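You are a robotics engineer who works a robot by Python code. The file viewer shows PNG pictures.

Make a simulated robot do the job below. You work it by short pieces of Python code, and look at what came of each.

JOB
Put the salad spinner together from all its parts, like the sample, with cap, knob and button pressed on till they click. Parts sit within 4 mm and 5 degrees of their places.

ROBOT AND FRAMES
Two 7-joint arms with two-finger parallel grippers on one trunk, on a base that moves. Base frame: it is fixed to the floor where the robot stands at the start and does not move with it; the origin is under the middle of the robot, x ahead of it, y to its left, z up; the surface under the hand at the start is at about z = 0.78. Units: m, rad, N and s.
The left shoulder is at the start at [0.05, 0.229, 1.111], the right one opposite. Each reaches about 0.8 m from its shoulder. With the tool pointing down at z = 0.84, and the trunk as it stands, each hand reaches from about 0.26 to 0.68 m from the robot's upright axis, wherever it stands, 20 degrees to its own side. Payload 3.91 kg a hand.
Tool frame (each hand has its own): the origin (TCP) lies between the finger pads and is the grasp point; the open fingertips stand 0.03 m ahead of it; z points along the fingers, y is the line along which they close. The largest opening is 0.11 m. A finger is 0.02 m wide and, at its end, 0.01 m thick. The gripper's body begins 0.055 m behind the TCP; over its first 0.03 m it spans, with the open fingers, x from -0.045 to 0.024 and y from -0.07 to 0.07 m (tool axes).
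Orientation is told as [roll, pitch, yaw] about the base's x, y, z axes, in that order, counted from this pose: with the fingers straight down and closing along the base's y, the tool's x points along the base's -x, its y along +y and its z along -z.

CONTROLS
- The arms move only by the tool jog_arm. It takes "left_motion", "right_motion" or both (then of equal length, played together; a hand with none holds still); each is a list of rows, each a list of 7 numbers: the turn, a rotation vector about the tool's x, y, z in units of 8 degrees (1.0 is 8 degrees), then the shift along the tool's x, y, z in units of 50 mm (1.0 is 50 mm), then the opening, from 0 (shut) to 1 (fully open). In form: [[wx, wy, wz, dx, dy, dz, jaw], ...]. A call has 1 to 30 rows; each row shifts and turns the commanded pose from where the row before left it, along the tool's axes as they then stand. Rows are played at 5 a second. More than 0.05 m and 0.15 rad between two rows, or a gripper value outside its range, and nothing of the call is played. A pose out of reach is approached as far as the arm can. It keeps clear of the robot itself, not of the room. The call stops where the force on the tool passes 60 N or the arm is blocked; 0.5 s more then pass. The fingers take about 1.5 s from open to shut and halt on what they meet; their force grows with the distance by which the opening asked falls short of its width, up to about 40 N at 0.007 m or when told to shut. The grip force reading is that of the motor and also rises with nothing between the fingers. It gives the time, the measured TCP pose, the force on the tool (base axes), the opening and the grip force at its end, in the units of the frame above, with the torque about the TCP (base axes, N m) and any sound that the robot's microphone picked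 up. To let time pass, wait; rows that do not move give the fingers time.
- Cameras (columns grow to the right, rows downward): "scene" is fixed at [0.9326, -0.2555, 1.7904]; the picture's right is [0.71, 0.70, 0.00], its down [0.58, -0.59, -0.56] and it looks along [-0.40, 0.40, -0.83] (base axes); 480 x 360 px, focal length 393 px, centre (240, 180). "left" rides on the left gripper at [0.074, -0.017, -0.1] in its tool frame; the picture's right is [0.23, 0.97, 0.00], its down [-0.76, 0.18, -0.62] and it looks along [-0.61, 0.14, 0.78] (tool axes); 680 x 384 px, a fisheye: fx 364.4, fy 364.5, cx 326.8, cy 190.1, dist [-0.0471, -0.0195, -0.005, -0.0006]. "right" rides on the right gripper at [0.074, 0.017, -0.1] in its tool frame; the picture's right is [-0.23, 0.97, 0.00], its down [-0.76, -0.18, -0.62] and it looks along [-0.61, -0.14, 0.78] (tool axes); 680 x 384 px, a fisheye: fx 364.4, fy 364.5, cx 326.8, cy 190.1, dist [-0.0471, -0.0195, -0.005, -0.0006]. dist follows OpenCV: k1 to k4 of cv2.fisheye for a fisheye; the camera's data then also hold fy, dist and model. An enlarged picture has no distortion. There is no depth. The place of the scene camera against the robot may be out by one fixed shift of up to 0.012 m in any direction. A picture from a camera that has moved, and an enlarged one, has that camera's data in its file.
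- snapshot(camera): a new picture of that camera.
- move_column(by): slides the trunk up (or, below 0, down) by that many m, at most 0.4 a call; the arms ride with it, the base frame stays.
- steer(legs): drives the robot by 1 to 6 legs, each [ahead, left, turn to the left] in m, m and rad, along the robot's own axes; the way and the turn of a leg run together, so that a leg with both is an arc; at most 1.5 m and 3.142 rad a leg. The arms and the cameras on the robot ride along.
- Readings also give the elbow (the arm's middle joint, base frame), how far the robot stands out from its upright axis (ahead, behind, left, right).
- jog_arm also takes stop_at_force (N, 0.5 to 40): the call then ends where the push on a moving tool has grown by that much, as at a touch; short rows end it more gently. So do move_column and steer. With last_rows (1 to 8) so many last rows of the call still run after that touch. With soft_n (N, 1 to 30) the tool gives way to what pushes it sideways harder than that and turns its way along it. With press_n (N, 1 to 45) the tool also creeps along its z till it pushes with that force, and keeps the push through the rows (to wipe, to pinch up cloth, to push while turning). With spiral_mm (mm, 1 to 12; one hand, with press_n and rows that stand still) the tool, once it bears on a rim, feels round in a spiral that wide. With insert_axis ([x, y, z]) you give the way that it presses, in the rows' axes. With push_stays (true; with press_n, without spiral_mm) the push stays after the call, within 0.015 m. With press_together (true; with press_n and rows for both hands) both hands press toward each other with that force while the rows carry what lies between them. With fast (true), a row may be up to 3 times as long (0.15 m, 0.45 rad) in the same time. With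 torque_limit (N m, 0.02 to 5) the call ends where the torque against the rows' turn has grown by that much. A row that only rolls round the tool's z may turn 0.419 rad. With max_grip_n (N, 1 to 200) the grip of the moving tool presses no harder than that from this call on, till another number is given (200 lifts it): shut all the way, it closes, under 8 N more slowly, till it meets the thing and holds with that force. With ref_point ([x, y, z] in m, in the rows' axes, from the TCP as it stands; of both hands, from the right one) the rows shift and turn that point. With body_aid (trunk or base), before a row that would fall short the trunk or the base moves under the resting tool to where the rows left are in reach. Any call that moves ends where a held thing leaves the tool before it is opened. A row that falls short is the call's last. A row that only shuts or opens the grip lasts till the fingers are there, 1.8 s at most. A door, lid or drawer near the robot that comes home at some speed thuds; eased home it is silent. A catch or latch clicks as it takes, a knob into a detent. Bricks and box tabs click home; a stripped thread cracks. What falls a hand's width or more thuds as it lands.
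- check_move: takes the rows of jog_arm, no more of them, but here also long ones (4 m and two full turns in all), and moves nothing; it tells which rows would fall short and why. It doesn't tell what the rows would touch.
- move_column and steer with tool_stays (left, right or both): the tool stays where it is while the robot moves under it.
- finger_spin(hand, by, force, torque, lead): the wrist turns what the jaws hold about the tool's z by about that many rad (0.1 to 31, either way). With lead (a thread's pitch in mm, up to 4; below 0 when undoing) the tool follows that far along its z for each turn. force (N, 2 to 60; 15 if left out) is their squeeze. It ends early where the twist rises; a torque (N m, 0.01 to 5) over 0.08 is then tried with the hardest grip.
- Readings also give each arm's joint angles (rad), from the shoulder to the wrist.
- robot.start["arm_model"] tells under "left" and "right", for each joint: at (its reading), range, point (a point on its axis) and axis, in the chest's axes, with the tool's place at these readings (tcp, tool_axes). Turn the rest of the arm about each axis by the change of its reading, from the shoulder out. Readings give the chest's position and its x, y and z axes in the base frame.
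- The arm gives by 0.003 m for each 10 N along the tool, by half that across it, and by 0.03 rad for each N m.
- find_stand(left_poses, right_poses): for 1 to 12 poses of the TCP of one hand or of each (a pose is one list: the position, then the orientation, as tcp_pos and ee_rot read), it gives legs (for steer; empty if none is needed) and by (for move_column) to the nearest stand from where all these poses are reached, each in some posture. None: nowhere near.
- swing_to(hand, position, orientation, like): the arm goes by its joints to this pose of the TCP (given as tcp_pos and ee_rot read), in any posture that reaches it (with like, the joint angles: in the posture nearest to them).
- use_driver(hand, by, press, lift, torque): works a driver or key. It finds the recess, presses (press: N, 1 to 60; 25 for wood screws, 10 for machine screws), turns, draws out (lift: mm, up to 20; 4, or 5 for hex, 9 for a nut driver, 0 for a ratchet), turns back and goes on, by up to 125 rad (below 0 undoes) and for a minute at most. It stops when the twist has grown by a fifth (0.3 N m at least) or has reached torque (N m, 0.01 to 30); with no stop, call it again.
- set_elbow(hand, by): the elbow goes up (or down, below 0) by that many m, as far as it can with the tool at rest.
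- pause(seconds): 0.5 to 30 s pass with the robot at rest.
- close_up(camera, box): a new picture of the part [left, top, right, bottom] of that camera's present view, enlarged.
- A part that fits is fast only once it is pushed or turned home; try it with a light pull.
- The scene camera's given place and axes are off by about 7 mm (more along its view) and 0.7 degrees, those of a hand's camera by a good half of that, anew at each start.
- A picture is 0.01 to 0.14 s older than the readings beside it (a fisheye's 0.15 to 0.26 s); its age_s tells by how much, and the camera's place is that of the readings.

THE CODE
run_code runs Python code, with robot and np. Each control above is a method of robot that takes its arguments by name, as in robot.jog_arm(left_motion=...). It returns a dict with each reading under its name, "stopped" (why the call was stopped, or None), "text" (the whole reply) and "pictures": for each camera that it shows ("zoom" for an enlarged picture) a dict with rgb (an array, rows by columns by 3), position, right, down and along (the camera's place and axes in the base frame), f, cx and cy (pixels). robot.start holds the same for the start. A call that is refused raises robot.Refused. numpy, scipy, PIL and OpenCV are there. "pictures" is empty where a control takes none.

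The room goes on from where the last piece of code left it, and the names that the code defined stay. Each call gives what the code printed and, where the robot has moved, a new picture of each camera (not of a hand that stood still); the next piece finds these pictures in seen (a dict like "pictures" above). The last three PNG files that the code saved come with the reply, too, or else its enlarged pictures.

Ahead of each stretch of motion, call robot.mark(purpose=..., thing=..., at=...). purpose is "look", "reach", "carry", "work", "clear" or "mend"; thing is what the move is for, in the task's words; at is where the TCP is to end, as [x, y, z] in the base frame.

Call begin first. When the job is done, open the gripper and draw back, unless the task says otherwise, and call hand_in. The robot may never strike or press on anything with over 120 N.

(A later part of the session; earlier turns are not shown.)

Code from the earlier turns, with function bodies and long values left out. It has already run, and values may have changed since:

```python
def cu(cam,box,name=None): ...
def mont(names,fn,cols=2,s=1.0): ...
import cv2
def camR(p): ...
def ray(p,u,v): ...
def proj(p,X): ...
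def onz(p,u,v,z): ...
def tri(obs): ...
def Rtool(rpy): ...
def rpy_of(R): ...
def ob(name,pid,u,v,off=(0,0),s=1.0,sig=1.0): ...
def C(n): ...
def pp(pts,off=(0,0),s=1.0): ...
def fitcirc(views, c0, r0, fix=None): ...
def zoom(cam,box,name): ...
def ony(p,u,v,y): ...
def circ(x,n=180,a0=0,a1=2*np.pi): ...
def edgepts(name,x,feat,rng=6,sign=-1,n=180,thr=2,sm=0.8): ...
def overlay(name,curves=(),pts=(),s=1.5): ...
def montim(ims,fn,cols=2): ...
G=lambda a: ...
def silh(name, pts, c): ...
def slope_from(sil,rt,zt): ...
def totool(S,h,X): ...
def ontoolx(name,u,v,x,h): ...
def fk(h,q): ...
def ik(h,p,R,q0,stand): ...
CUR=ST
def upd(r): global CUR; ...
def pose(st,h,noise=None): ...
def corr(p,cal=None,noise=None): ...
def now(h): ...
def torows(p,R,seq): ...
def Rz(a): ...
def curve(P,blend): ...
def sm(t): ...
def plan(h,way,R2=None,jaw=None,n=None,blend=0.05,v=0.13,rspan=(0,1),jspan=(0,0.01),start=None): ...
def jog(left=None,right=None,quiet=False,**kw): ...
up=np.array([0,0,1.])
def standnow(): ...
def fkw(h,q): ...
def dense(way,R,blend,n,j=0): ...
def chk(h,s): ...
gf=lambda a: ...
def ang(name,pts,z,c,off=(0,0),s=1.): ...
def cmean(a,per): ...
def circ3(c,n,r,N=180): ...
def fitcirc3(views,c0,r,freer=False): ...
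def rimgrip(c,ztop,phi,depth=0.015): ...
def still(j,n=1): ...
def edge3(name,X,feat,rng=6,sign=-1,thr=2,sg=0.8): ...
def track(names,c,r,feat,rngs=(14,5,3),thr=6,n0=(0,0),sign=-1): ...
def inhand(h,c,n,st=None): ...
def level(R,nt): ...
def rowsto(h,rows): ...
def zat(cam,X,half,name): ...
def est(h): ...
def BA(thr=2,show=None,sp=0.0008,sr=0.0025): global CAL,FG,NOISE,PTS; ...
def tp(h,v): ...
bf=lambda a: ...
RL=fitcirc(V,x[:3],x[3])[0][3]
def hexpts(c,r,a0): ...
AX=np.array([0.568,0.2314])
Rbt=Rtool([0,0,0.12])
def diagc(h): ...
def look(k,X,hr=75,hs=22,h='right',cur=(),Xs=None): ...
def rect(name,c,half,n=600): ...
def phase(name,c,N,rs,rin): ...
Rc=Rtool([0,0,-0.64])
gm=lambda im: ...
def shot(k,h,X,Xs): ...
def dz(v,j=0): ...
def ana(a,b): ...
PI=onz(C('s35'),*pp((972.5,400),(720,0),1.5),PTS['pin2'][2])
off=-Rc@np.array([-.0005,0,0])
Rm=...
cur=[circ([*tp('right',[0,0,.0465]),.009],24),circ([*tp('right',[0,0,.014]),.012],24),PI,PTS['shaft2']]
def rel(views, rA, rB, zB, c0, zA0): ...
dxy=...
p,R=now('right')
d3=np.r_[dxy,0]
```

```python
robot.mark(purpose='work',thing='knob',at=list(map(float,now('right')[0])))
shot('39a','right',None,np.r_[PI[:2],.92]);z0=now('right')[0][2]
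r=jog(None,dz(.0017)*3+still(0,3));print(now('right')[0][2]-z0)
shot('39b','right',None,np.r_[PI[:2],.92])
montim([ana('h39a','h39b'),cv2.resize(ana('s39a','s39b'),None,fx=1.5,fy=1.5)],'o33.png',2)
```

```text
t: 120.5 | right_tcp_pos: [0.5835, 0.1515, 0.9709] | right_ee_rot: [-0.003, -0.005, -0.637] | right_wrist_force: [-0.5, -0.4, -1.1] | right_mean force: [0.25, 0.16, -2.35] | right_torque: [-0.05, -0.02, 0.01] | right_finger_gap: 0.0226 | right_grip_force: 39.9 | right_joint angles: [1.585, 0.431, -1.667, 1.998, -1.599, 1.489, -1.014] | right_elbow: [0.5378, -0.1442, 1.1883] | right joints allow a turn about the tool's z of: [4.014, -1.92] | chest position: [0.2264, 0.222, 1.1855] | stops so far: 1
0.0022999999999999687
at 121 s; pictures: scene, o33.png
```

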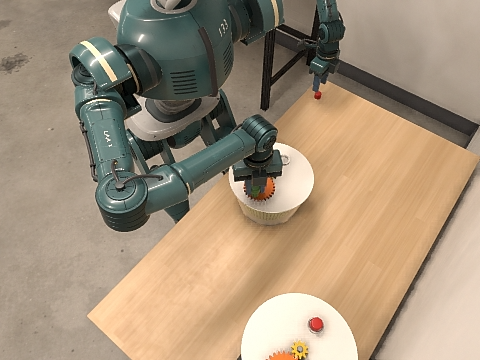

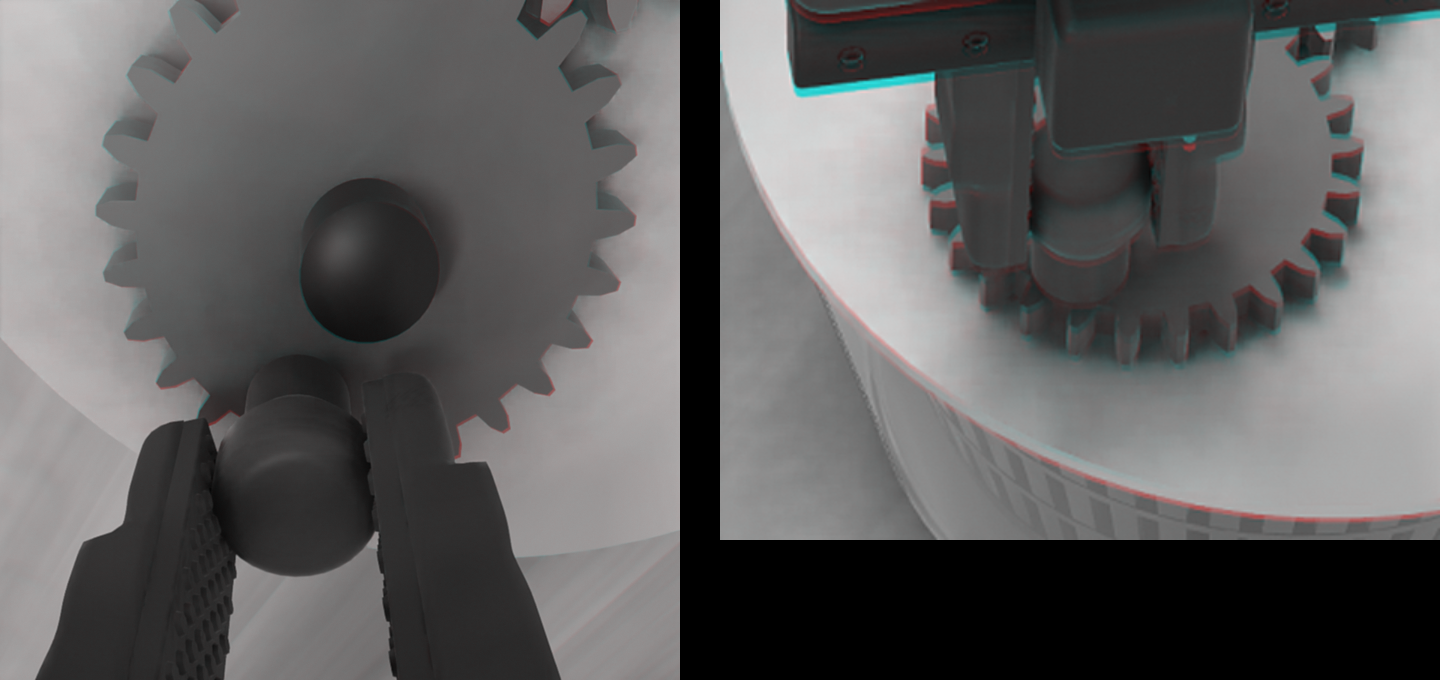

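```python
r=jog(None,dz(-.0014)*3+still(0,2))
robot.mark(purpose='clear',thing='knob',at=[0.54,-0.08,1.02])
r=jog(None,still(0.037))
p,R=now('right')
Rm=plan('right',[np.r_[p[:2],1.012],[.54,-.08,1.02]],Rtool([0,0,-0.08]),n=12,blend=[.018],rspan=(.25,1))
c_=chk('right',rowsto('right',Rm));print(c_)
assert c_.startswith('every')
r=jog(None,Rm)
print(CUR['left_tcp_pos'],CUR['left_ee_rot'])
zat('left',PTS['button']-[0,0,.008],50,'h40');zat('scene',np.r_[AX,.925],38,'s40');zat('scene',[.56,.292,.916],16,'s40r')
montim([overlay('h40',[PTS['button']],s=1),overlay('s40',[PTS['shaft2']],s=1.7),overlay('s40r',s=1.5)],'o34.png',2)
```

```text
t: 121.6 | right_tcp_pos: [0.5836, 0.1518, 0.9675] | right_ee_rot: [0.0, -0.001, -0.637] | right_wrist_force: [0.6, -0.7, 2.2] | right_mean force: [-0.16, -0.2, 1.28] | right_torque: [0.04, -0.01, -0.02] | right_finger_gap: 0.0226 | right_grip_force: 40.0 | right_joint angles: [1.58, 0.431, -1.669, 1.998, -1.604, 1.484, -1.016] | right_elbow: [0.5396, -0.1439, 1.1844] | right joints allow a turn about the tool's z of: [4.014, -1.92] | chest position: [0.2262, 0.222, 1.1856] | stops so far: 1
t: 122.2 | right_tcp_pos: [0.5834, 0.1516, 0.9676] | right_ee_rot: [0.0, -0.001, -0.637] | right_wrist_force: [-0.2, -0.7, -0.1] | right_mean force: [-0.02, -0.09, 1.05] | right_torque: [0.0, -0.02, 0.01] | right_finger_gap: 0.0366 | right_grip_force: 0.0 | right_joint angles: [1.578, 0.431, -1.67, 1.998, -1.606, 1.482, -1.016] | right_elbow: [0.5396, -0.1439, 1.1844] | right joints allow a turn about the tool's z of: [4.014, -1.92] | chest position: [0.2263, 0.222, 1.1855] | stops so far: 1
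every row is in reach
t: 125.1 | right_tcp_pos: [0.539, -0.0806, 1.0184] | right_ee_rot: [0.007, 0.002, -0.086] | right_wrist_force: [0.9, 0.1, -0.6] | right_torque: [-0.01, 0.0, 0.01] | right_finger_gap: 0.0366 | right_grip_force: 0.0 | right_joint angles: [1.649, 1.283, -1.573, 2.283, -1.501, 1.607, -2.133] | right_elbow: [0.3416, -0.3076, 1.1959] | right joints allow a turn about the tool's z of: [5.061, -0.873] | chest position: [0.227, 0.2213, 1.1868] | stops so far: 1
[0.4027, 0.6699, 0.8584] [0.0, 0.001, 0.122]
at 125 s; pictures: scene, right, o34.png
```

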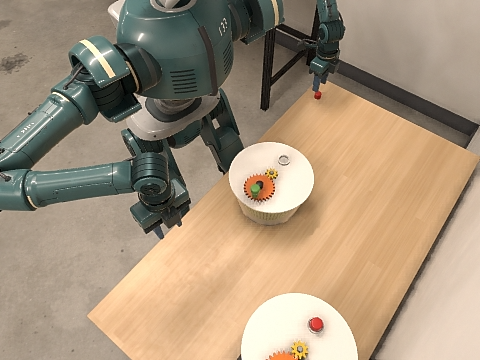

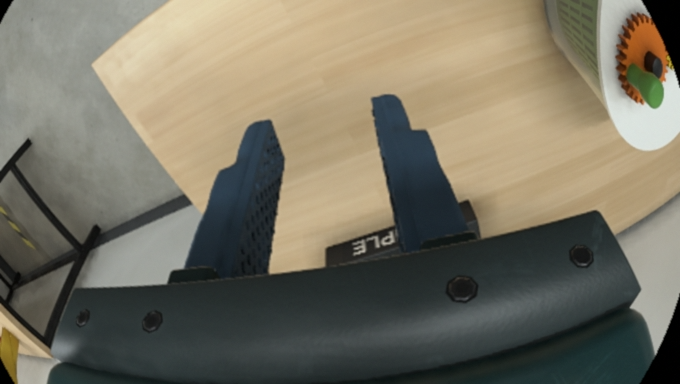

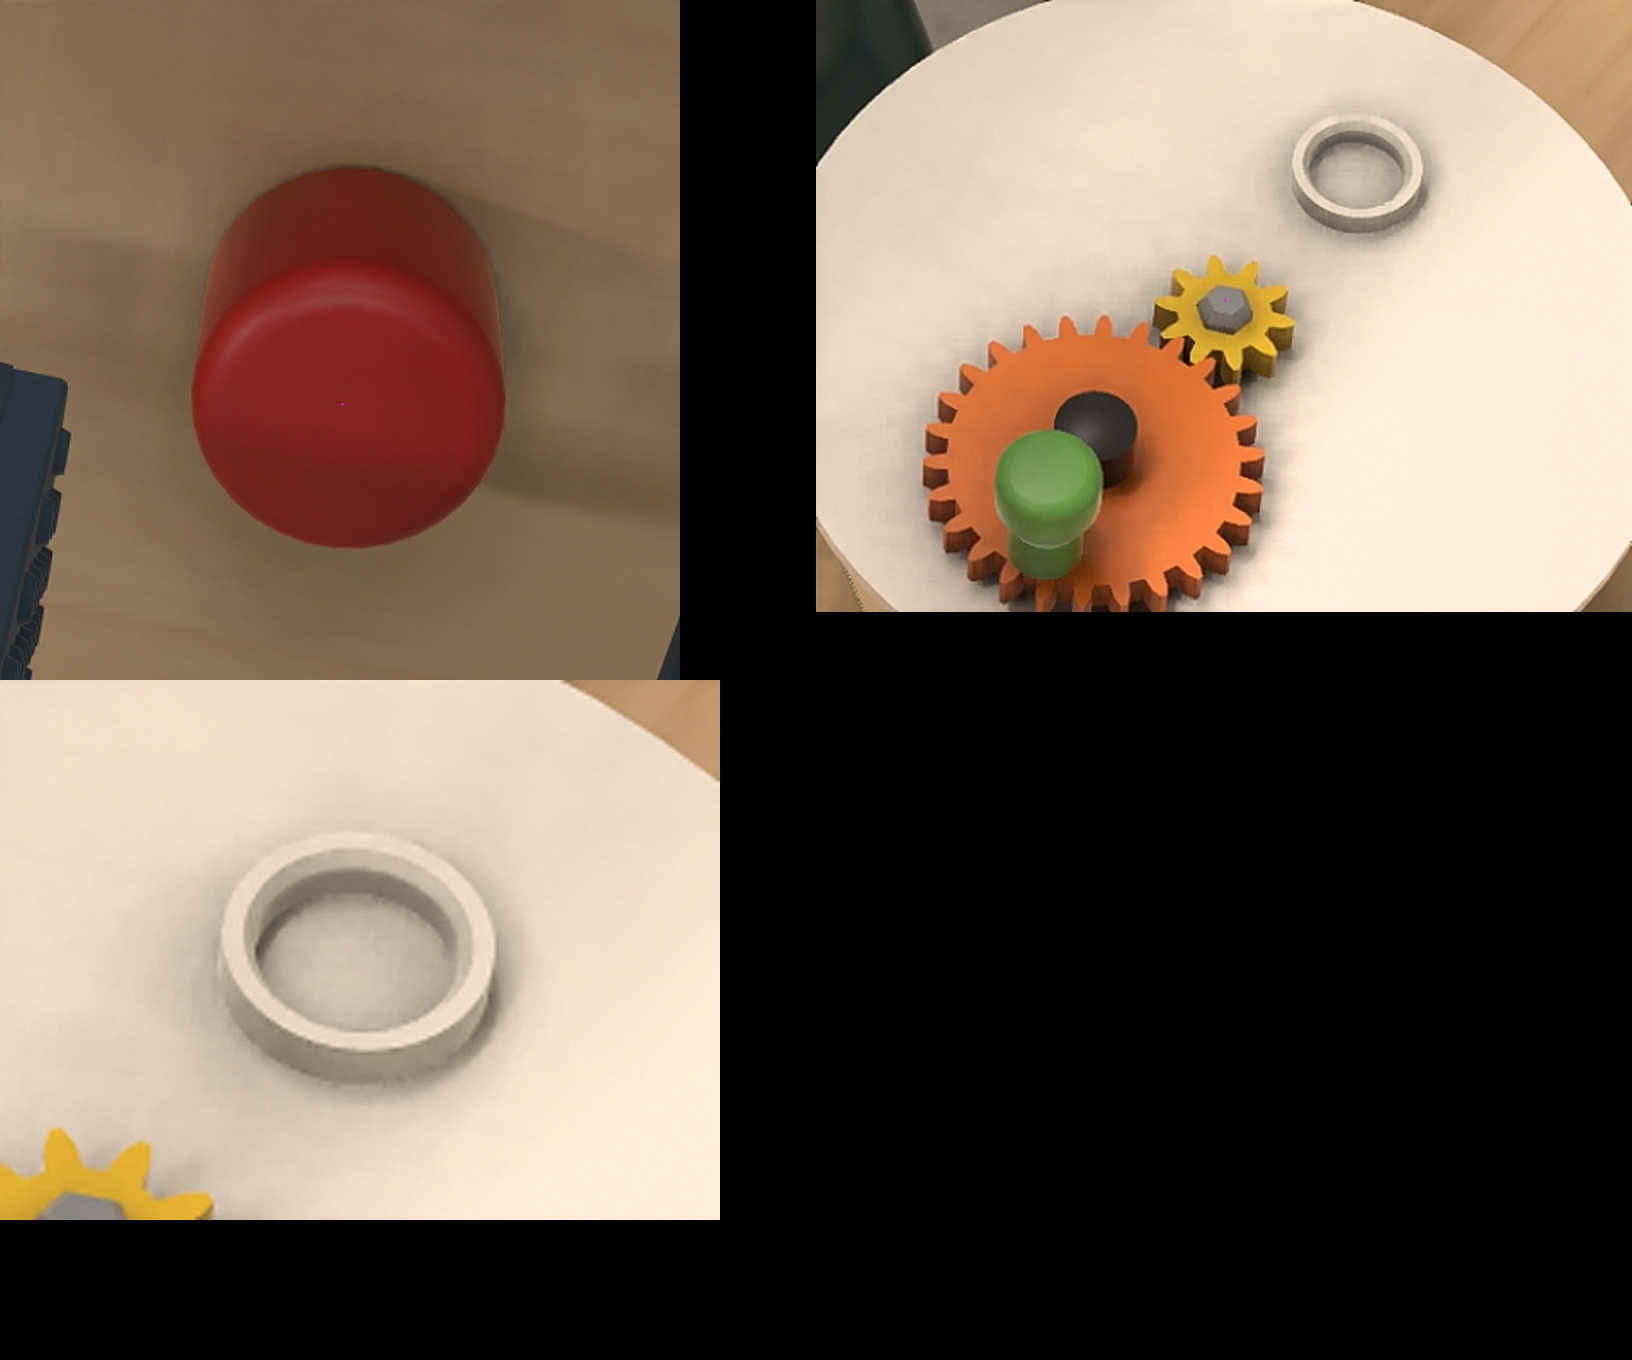

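```python
ob('h40','button',348.5,413,sig=4)
BA(show=['button']);print(inhand('left',PTS['button'],up))
BT=PTS['button'].copy()
RG=onz(C('s40r'),*pp((358.5,940),(0,680),1.5),0.9163);print(RG,np.linalg.norm(RG[:2]-PTS['shaft2'][:2]))
robot.mark(purpose='reach',thing='button',at=[float(BT[0]),float(BT[1]),0.8195])
r=jog(plan('left',[np.r_[BT[:2],0.84],np.r_[BT[:2],0.8195]],Rbt,n=6,blend=.005,jaw=0.034,jspan=(0,.8),start=est('left')))
zat('left',BT-[0,0,.008],60,'h41');zat('scene',BT,14,'s41')
montim([overlay('h41',[circ([*tp('left',[0,0,.0205]),.011],40),circ([*tp('left',[0,0,.039]),.011],40)],s=1),overlay('s41',s=1.5)],'o35.png',2)
p,R=now('left');Rb2=Rtool([0,0,-0.72])
Lm=plan('left',[p+[0,0,.03],[.53,.58,.88],[.575,.40,.975],np.r_[RG[:2],.977],np.r_[RG[:2],.964]],Rb2,n=22,blend=[.02,.08,.05,.013],rspan=(.15,.9))
print(chk('left',rowsto('left',Lm)+[(np.r_[RG[:2],.94],Rb2,0)]))
```

```text
s14_f ('F', 'left', 1, 1) [-3.5 -3.5]
57.3 {'scene': array([ 0.0007, -0.0002,  0.0119, -0.0089,  0.    , -0.0016]), 'left': array([-0.0015, -0.0008, -0.001 , -0.0103,  0.01  ,  0.0065]), 'right': array([-0.0002,  0.0011,  0.01  , -0.0029, -0.0009,  0.0011])} [0.0097 0.0008 0.0281 0.7807]
button [0.4036 0.6685 0.8014]
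{(31, 'right'): array([-0.5,  0.8, -0.6,  0.1,  0.1, -0. ]), (33, 'right'): array([-1. ,  0.5, -0.5,  0.3,  0.3, -0.1]), (34, 'right'): array([-0.8, -0. , -0.4,  0.1,  0. , -0.3]), (36, 'right'): array([ 1.2, -0.1,  0.4,  0.3, -0.7, -1.1]), (38, 'right'): array([-0.3,  0.1, -1. , -0.2,  0.2,  1.4]), (40, 'right'): array([ 0.4, -1.4,  0.5, -0.5, -0.2, -0. ]), (43, 'right'): array([ 0.4, -1. ,  0.8, -0.2, -0.3, -1.1]), (51, 'right'): array([-0.5,  0.1, -0.2,  0. ,  0.2,  0. ]), (59, 'left'): array([-0.2, -0.3, -0.2, -0.1,  0.1, -0. ])}
(array([-0.001 , -0.0012,  0.0568]), array([ 0.0011, -0.0001, -1.    ]))
[0.559  0.2929 0.9163] 0.06122634915713678
t: 126.6 | left_tcp_pos: [0.4021, 0.6671, 0.8205] | left_ee_rot: [0.0, 0.001, 0.122] | left_wrist_force: [0.1, 0.5, 0.8] | left_torque: [-0.01, -0.03, 0.0] | left_finger_gap: 0.0332 | left_grip_force: 0.1 | left_joint angles: [0.848, 1.96, -1.85, 2.234, 1.084, -0.675, 0.67] | left_elbow: [0.2392, 0.745, 1.2511] | left joints allow a turn about the tool's z of: [6.283, -2.793] | chest position: [0.227, 0.2213, 1.1868] | stops so far: 1
every row is in reach
at 127 s; pictures: scene, left, o35.png
```

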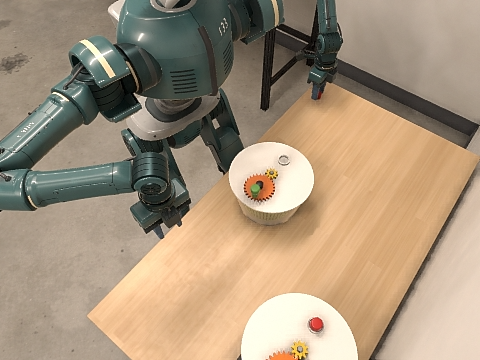

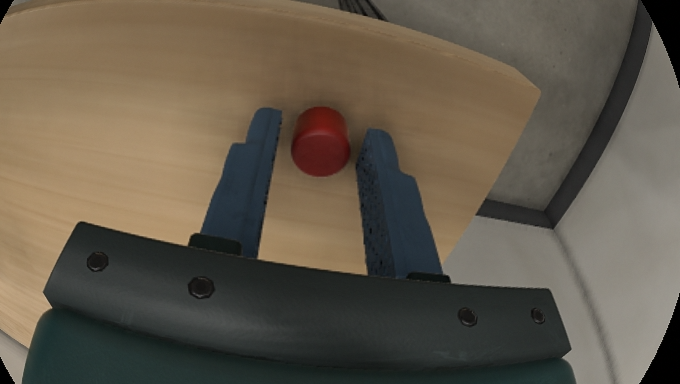

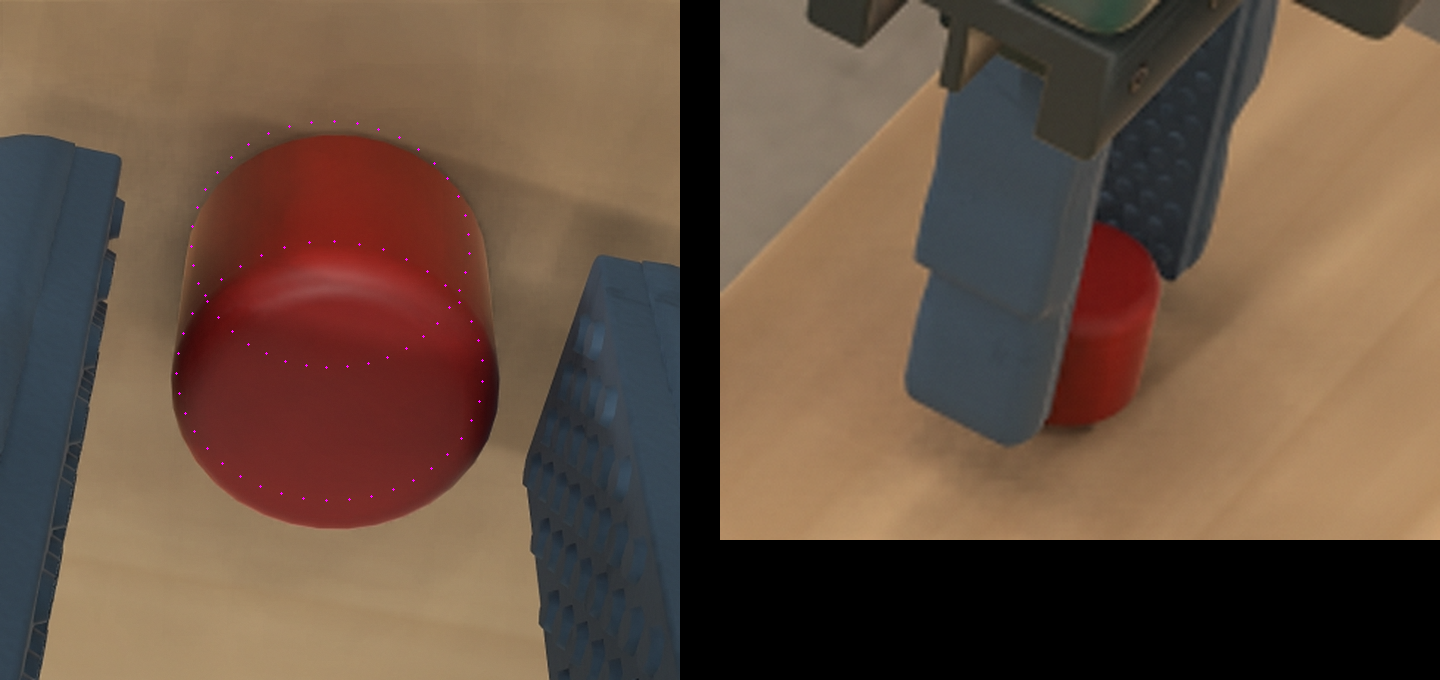

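```python
r=jog(still(0))
assert 0.018<CUR['left_finger_gap']<0.025
robot.mark(purpose='carry',thing='button',at=[float(RG[0]),float(RG[1]),0.949])
p,R=now('left');zg_b=p[2];off=-Rb2@np.array([-.001,0,0])
Lm=plan('left',[p+[0,0,.03],[.53,.58,.88],[.575,.41,.98],np.r_[RG[:2],.981]+off,np.r_[RG[:2],.966]+off],Rb2,n=22,blend=[.02,.08,.05,.015],rspan=(.15,.9))
c_=chk('left',rowsto('left',Lm));print(c_)
assert c_.startswith('every')
r=jog(Lm)
look(42,tp('left',[0.0,0,.035]),hr=70,hs=16,h='left',Xs=np.r_[RG[:2],.927],cur=[circ([*RG,.0165],24)])
```

```text
t: 127.4 | left_tcp_pos: [0.402, 0.6671, 0.8205] | left_ee_rot: [0.002, 0.001, 0.122] | left_wrist_force: [-0.3, 0.5, -0.6] | left_mean force: [0.03, 0.19, -0.15] | left_torque: [0.0, -0.01, -0.01] | left_finger_gap: 0.0216 | left_grip_force: 39.9 | left_joint angles: [0.848, 1.962, -1.852, 2.234, 1.084, -0.675, 0.67] | left_elbow: [0.2392, 0.745, 1.2511] | left joints allow a turn about the tool's z of: [6.283, -2.793] | chest position: [0.227, 0.2213, 1.1868] | stops so far: 1
every row is in reach
t: 132.2 | left_tcp_pos: [0.5587, 0.2931, 0.9666] | left_ee_rot: [-0.001, 0.0, -0.724] | left_wrist_force: [0.4, -0.2, -0.4] | left_torque: [0.02, -0.03, 0.0] | left_finger_gap: 0.0216 | left_grip_force: 39.8 | left_joint angles: [1.274, 0.623, -1.382, 2.224, 1.388, -1.724, 0.92] | left_elbow: [0.5593, 0.5905, 1.1125] | left joints allow a turn about the tool's z of: [3.84, -2.094] | chest position: [0.2277, 0.2221, 1.1862] | stops so far: 1
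at 132 s; pictures: scene, left, k42.png
```

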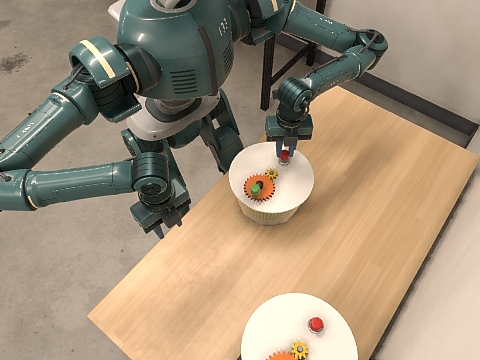

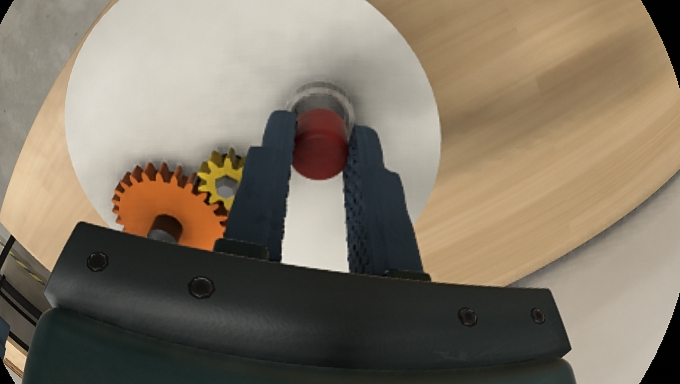

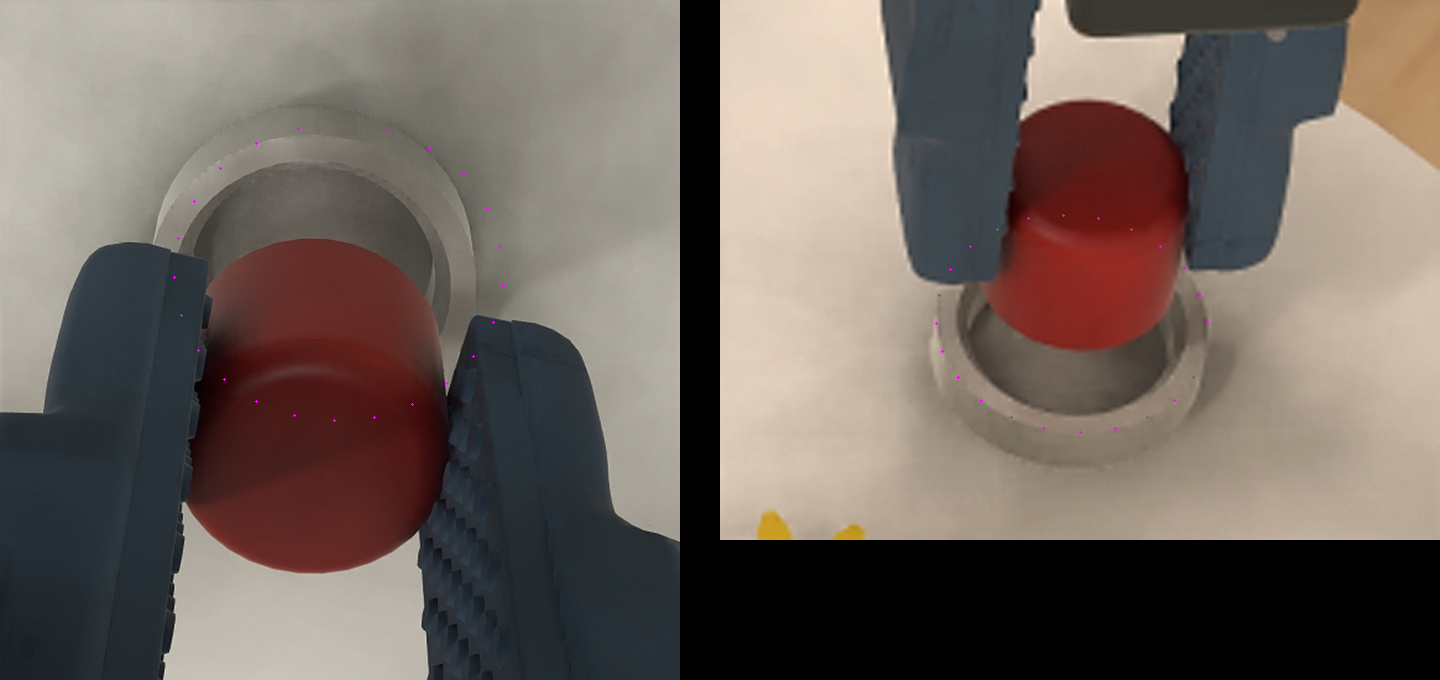

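```python
dxy,zb_=rel([('h42',np.array([(313,238),(230,262),(400,267),(436,315.)]),np.array([(312,161),(180,256),(450,283),(230,187),(400,191.)])),
 ('s42',pp([(1081,350),(1010,324),(1150,325),(985,285),(1174,285)],(720,0),1.5),pp([(957,320),(1074,415),(1186,325),(990,388),(1155,388)],(720,0),1.5))],.0114,.0137,.9163,RG[:2],.927)
assert np.linalg.norm(dxy)<0.003
p,R=now('left');d3=np.r_[dxy,0]
r=jog(plan('left',[p+d3-[0,0,.005],p+d3-[0,0,zb_-0.909]],n=9,blend=.003),stop_at_force=5)
look(43,tp('left',[0.0,0,.035]),hr=70,hs=16,h='left',Xs=np.r_[RG[:2],.92])
```

```text
targets [array([0.5586, 0.2902]), array([0.559 , 0.2925])] shifts mm [[-0.4  -0.22]
 [-0.07  0.12]] z 0.9267397004324714
t: 134.2 | left_tcp_pos: [0.5575, 0.2945, 0.9486] | left_ee_rot: [0.001, 0.0, -0.723] | left_wrist_force: [-0.3, 1.3, 3.9] | left_torque: [0.03, 0.0, 0.01] | left_finger_gap: 0.0216 | left_grip_force: 40.4 | left_joint angles: [1.243, 0.627, -1.41, 2.217, 1.337, -1.7, 0.909] | left_elbow: [0.5582, 0.5913, 1.104] | left joints allow a turn about the tool's z of: [3.84, -2.094] | chest position: [0.2277, 0.2221, 1.1863] | heard: snap | stops so far: 1
at 134 s; pictures: scene, left, k43.png
```

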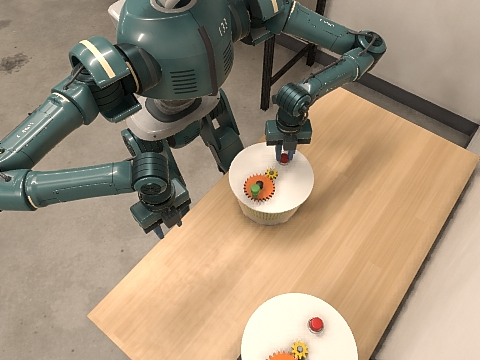

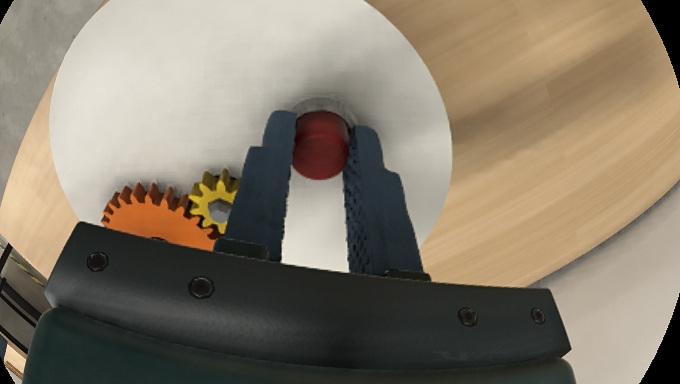

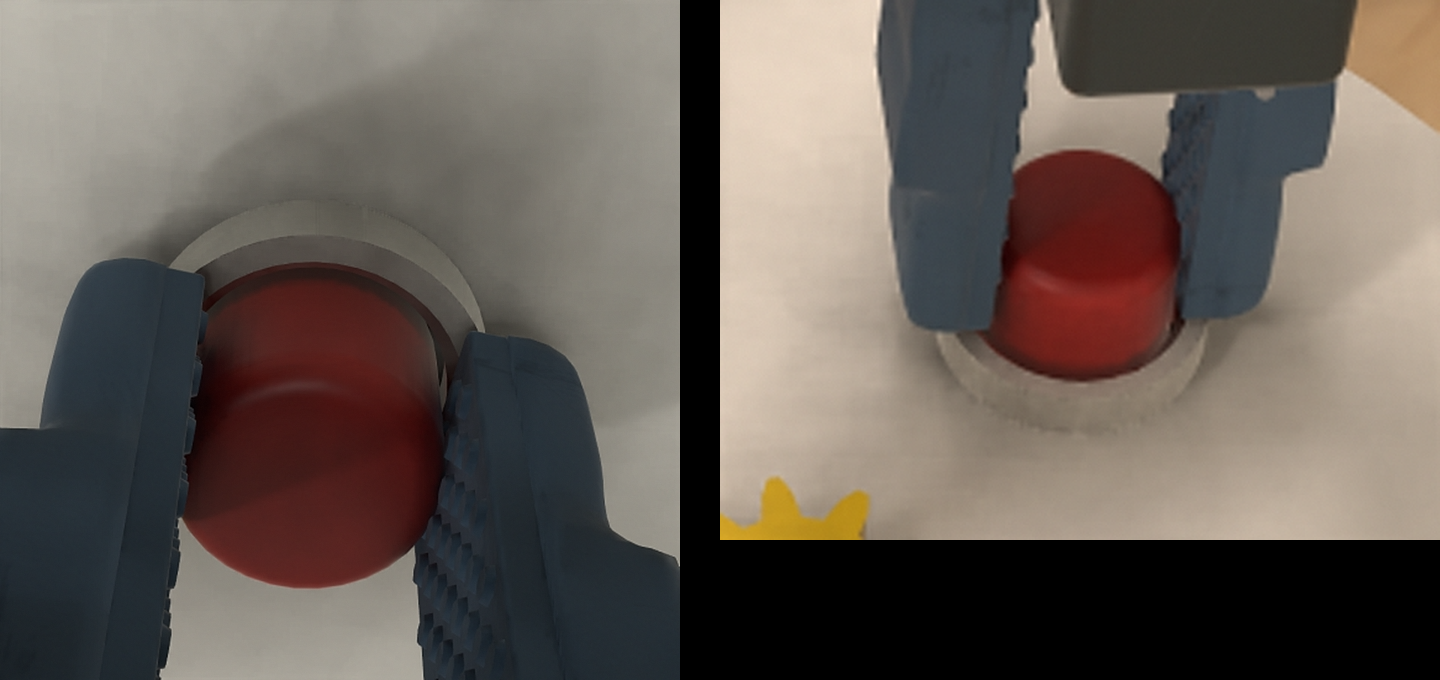

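```python
robot.mark(purpose='work',thing='button',at=list(map(float,now('left')[0])))
shot('44a','left',None,np.r_[RG[:2],.915]);z0=now('left')[0][2]
r=jog(dz(.0016)*3+still(0,3));print(now('left')[0][2]-z0)
shot('44b','left',None,np.r_[RG[:2],.915])
montim([ana('h44a','h44b'),cv2.resize(ana('s44a','s44b'),None,fx=1.5,fy=1.5)],'o36.png',2)
```

```text
t: 135.5 | left_tcp_pos: [0.5581, 0.2947, 0.9513] | left_ee_rot: [0.001, 0.005, -0.726] | left_wrist_force: [-0.2, 0.2, -2.3] | left_mean force: [-0.08, -0.07, -2.92] | left_torque: [0.21, 0.02, 0.01] | left_finger_gap: 0.0216 | left_grip_force: 39.5 | left_joint angles: [1.248, 0.625, -1.408, 2.217, 1.346, -1.707, 0.909] | left_elbow: [0.5567, 0.5926, 1.1023] | left joints allow a turn about the tool's z of: [3.84, -2.094] | chest position: [0.2278, 0.2221, 1.1862] | stops so far: 1
0.0027000000000000357
at 136 s; pictures: scene, o36.png
```

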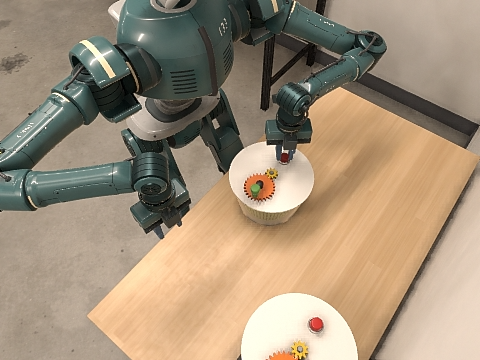

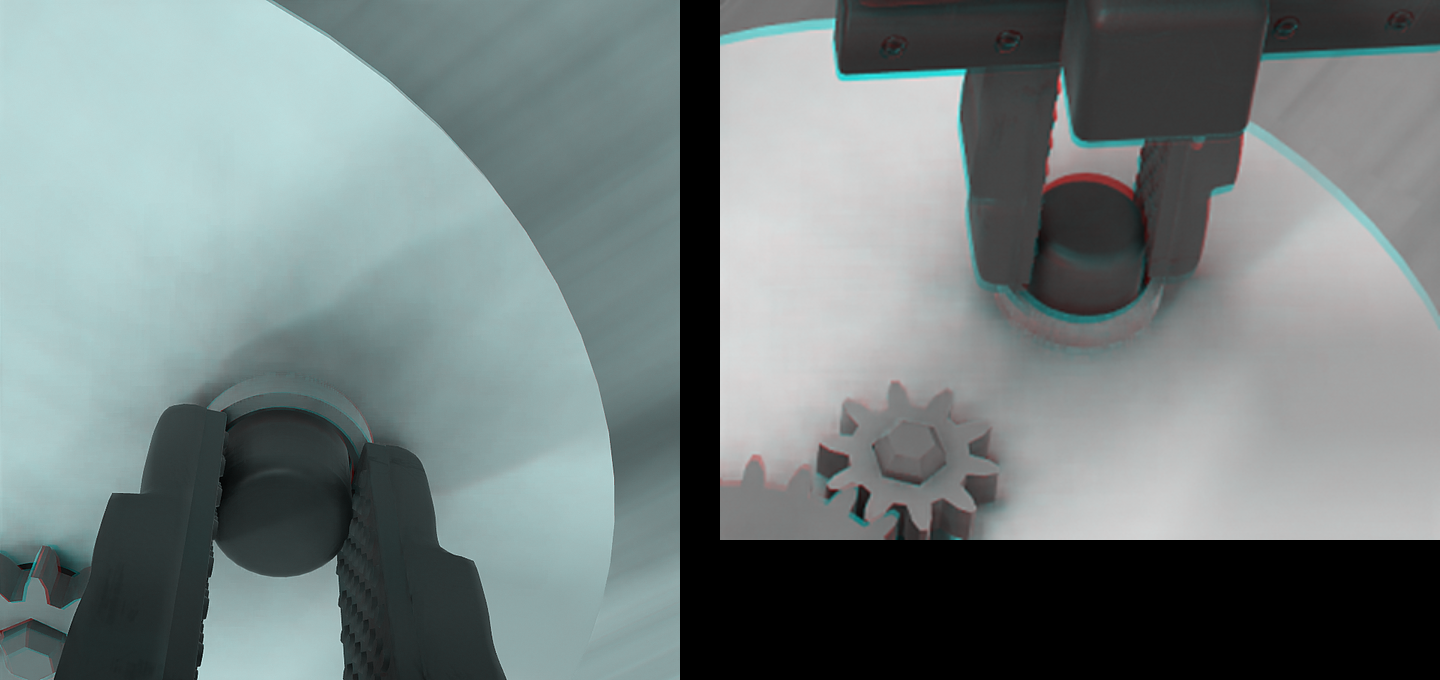

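```python
r=jog(dz(-.0014)*3+still(0,2))
robot.mark(purpose='clear',thing='button',at=[0.56,0.50,1.02])
r=jog(still(0.036))
p,R=now('left')
Lm=plan('left',[np.r_[p[:2],1.0],[.56,.50,1.02]],n=11,blend=[.02],jaw=0.08,jspan=(.3,.9))
c_=chk('left',rowsto('left',Lm));print(c_)
assert c_.startswith('every')
r=jog(Lm)
zoom('scene',[212,132,335,230],'sF');zat('scene',np.r_[AX,.925],38,'sF2');zoom('right',[590,10,680,150],'rF');zat('left',np.r_[AX,.90],110,'lF')
montim([overlay('sF',[circ([*AX,.9098,RL],90),circ([*AX,.7835,.085],90)],s=1.5),overlay('sF2',s=1.5),overlay('rF',s=1),overlay('lF',s=1)],'o37.png',2)
```

```text
t: 136.6 | left_tcp_pos: [0.5576, 0.2933, 0.949] | left_ee_rot: [0.001, -0.004, -0.724] | left_wrist_force: [-0.3, -0.2, 1.3] | left_mean force: [0.15, -0.1, 0.96] | left_torque: [-0.06, -0.07, -0.01] | left_finger_gap: 0.0216 | left_grip_force: 40.0 | left_joint angles: [1.241, 0.628, -1.41, 2.218, 1.333, -1.698, 0.908] | left_elbow: [0.5566, 0.5913, 1.1016] | left joints allow a turn about the tool's z of: [3.84, -2.094] | chest position: [0.2277, 0.2221, 1.1863] | stops so far: 1
t: 137.2 | left_tcp_pos: [0.5581, 0.293, 0.9469] | left_ee_rot: [0.001, -0.004, -0.724] | left_wrist_force: [-0.1, 0.2, -0.2] | left_mean force: [0.04, -0.02, 0.4] | left_torque: [0.0, -0.02, 0.0] | left_finger_gap: 0.0354 | left_grip_force: 0.0 | left_joint angles: [1.239, 0.63, -1.412, 2.218, 1.33, -1.696, 0.908] | left_elbow: [0.5547, 0.591, 1.1046] | left joints allow a turn about the tool's z of: [3.84, -2.094] | chest position: [0.2277, 0.2221, 1.1862] | stops so far: 1
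every row is in reach
t: 139.9 | left_tcp_pos: [0.5594, 0.4999, 1.0224] | left_ee_rot: [0.002, -0.003, -0.718] | left_wrist_force: [-0.4, 0.6, -0.5] | left_torque: [-0.05, -0.02, 0.02] | left_finger_gap: 0.0794 | left_grip_force: 0.0 | left_joint angles: [1.283, 1.412, -1.164, 2.356, 1.623, -1.686, 0.3] | left_elbow: [0.3849, 0.742, 1.1742] | left joints allow a turn about the tool's z of: [3.142, -2.618] | chest position: [0.2277, 0.2221, 1.1867] | stops so far: 1
at 140 s; pictures: scene, left, o37.png
```

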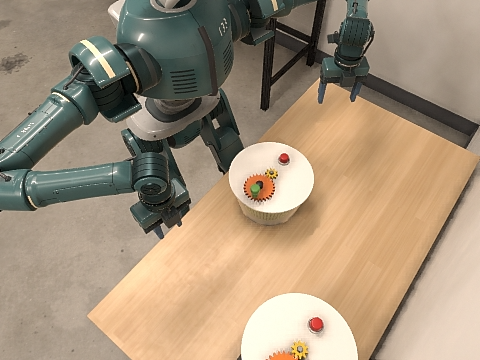

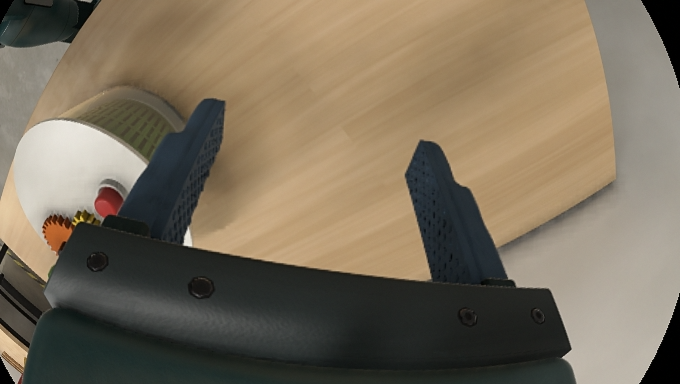

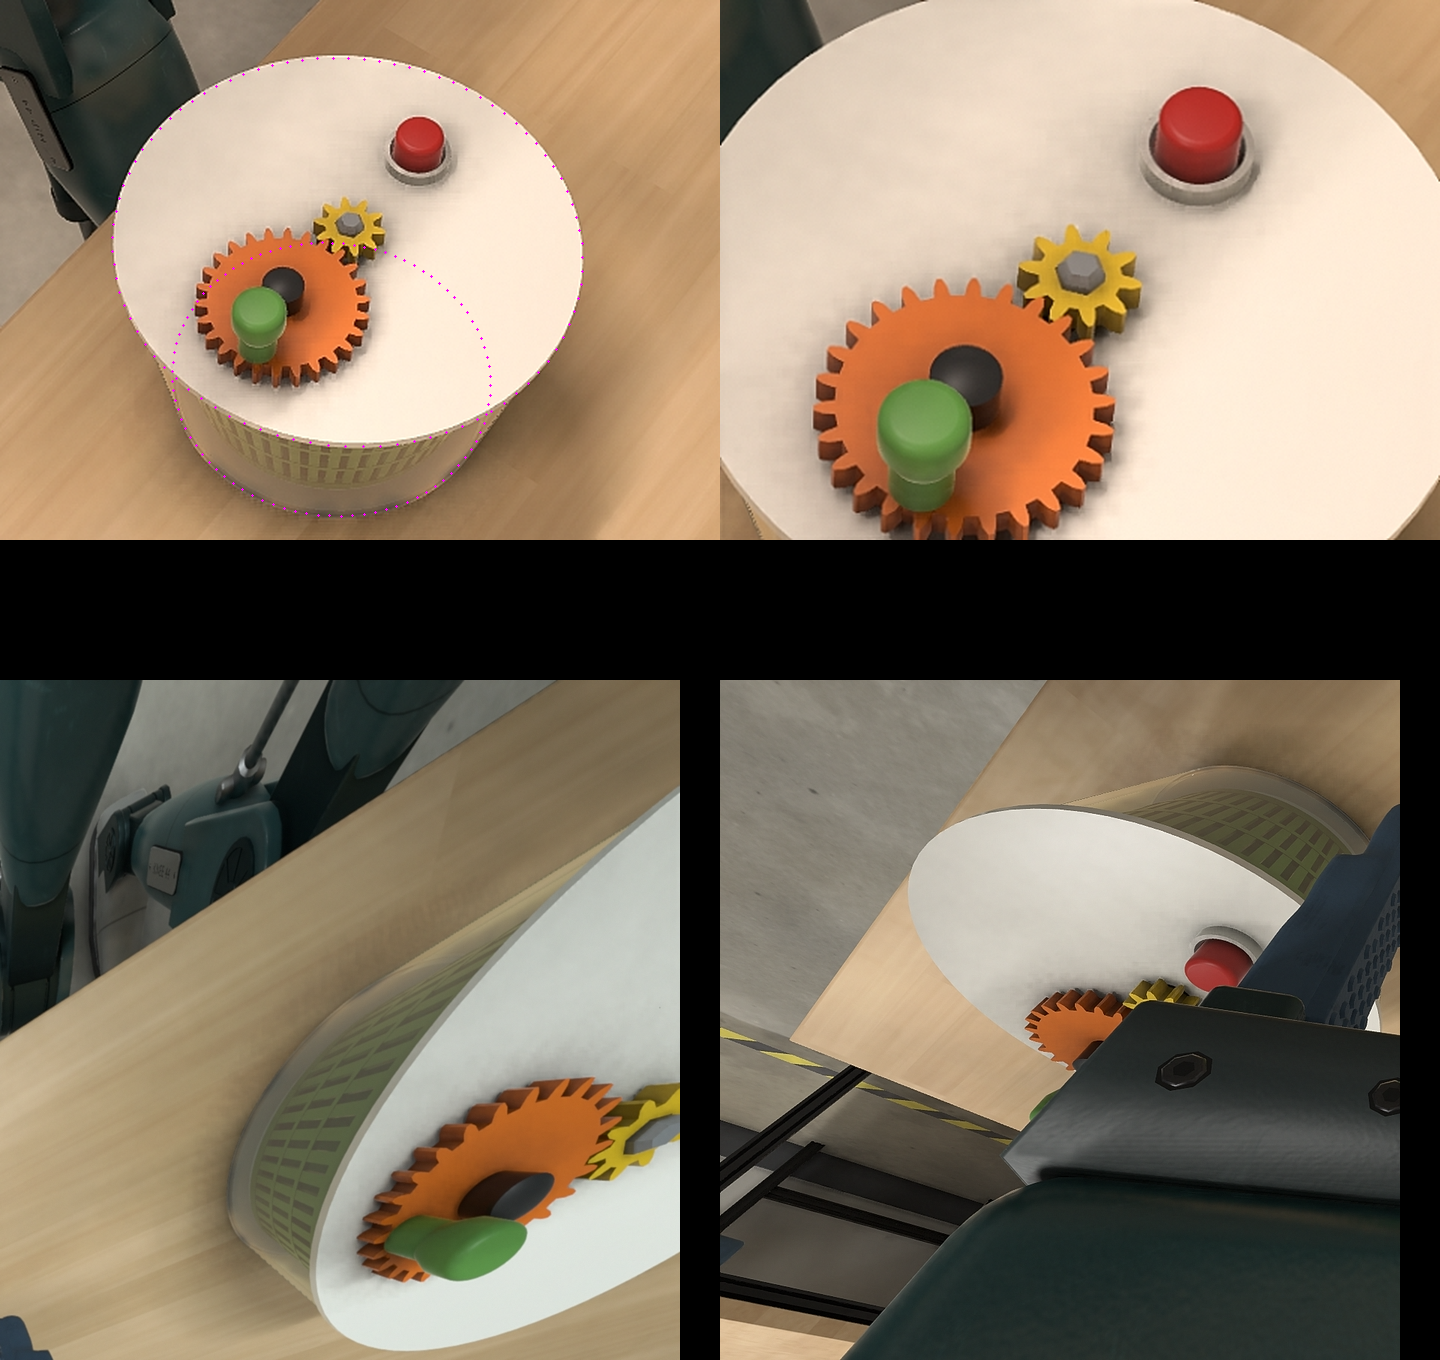

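```python
for ns in (['sF'],['rF'],['lF'],['sF','rF','lF']): track(ns,[*AX,.910],RL,bf,rngs=(6,3,2),thr=5)
print('pivot',PTS['piv'])
zoom('scene',[230,270,370,360],'s_sampF')
A=rect('s20',np.r_[AX,.91],.125,540).mean(2);B=rect('sF2',np.r_[AX,.91],.125,540).mean(2)
montim([np.dstack([A,B,B]).astype(np.uint8),cv2.resize(ana('s_samp0','s_sampF'),None,fx=1.5,fy=1.5)],'o38.png',2)
```

```text
[0.5669 0.2327 0.9101 0.0008 0.0017 0.1142] 0.03 [179]
[ 0.5707  0.235   0.9055 -0.0257 -0.0204  0.1142] 0.15 [87]
[ 0.5677  0.233   0.9107 -0.0058 -0.0052  0.1142] 0.02 [96]
[ 0.5674  0.2324  0.9105 -0.0081 -0.0047  0.1142] 0.29 [177, 66, 97]
pivot [0.5681 0.2318 0.8072]
at 140 s; pictures: o38.png
```

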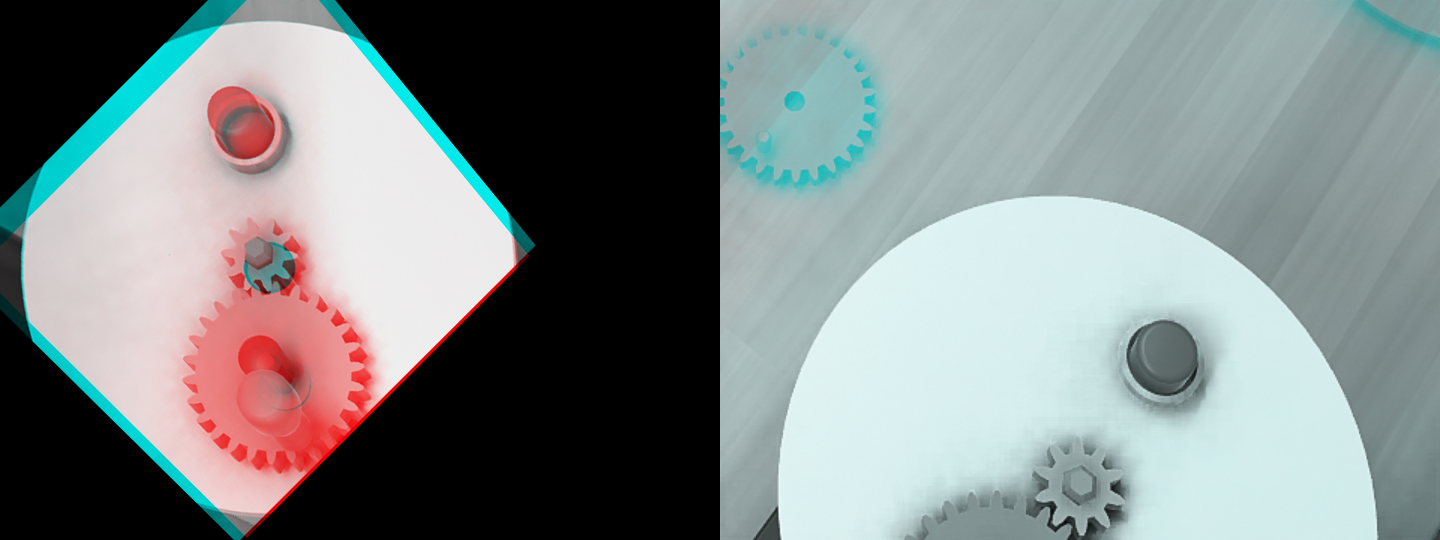

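Request:
hand_in()

```text
Handed in.
```

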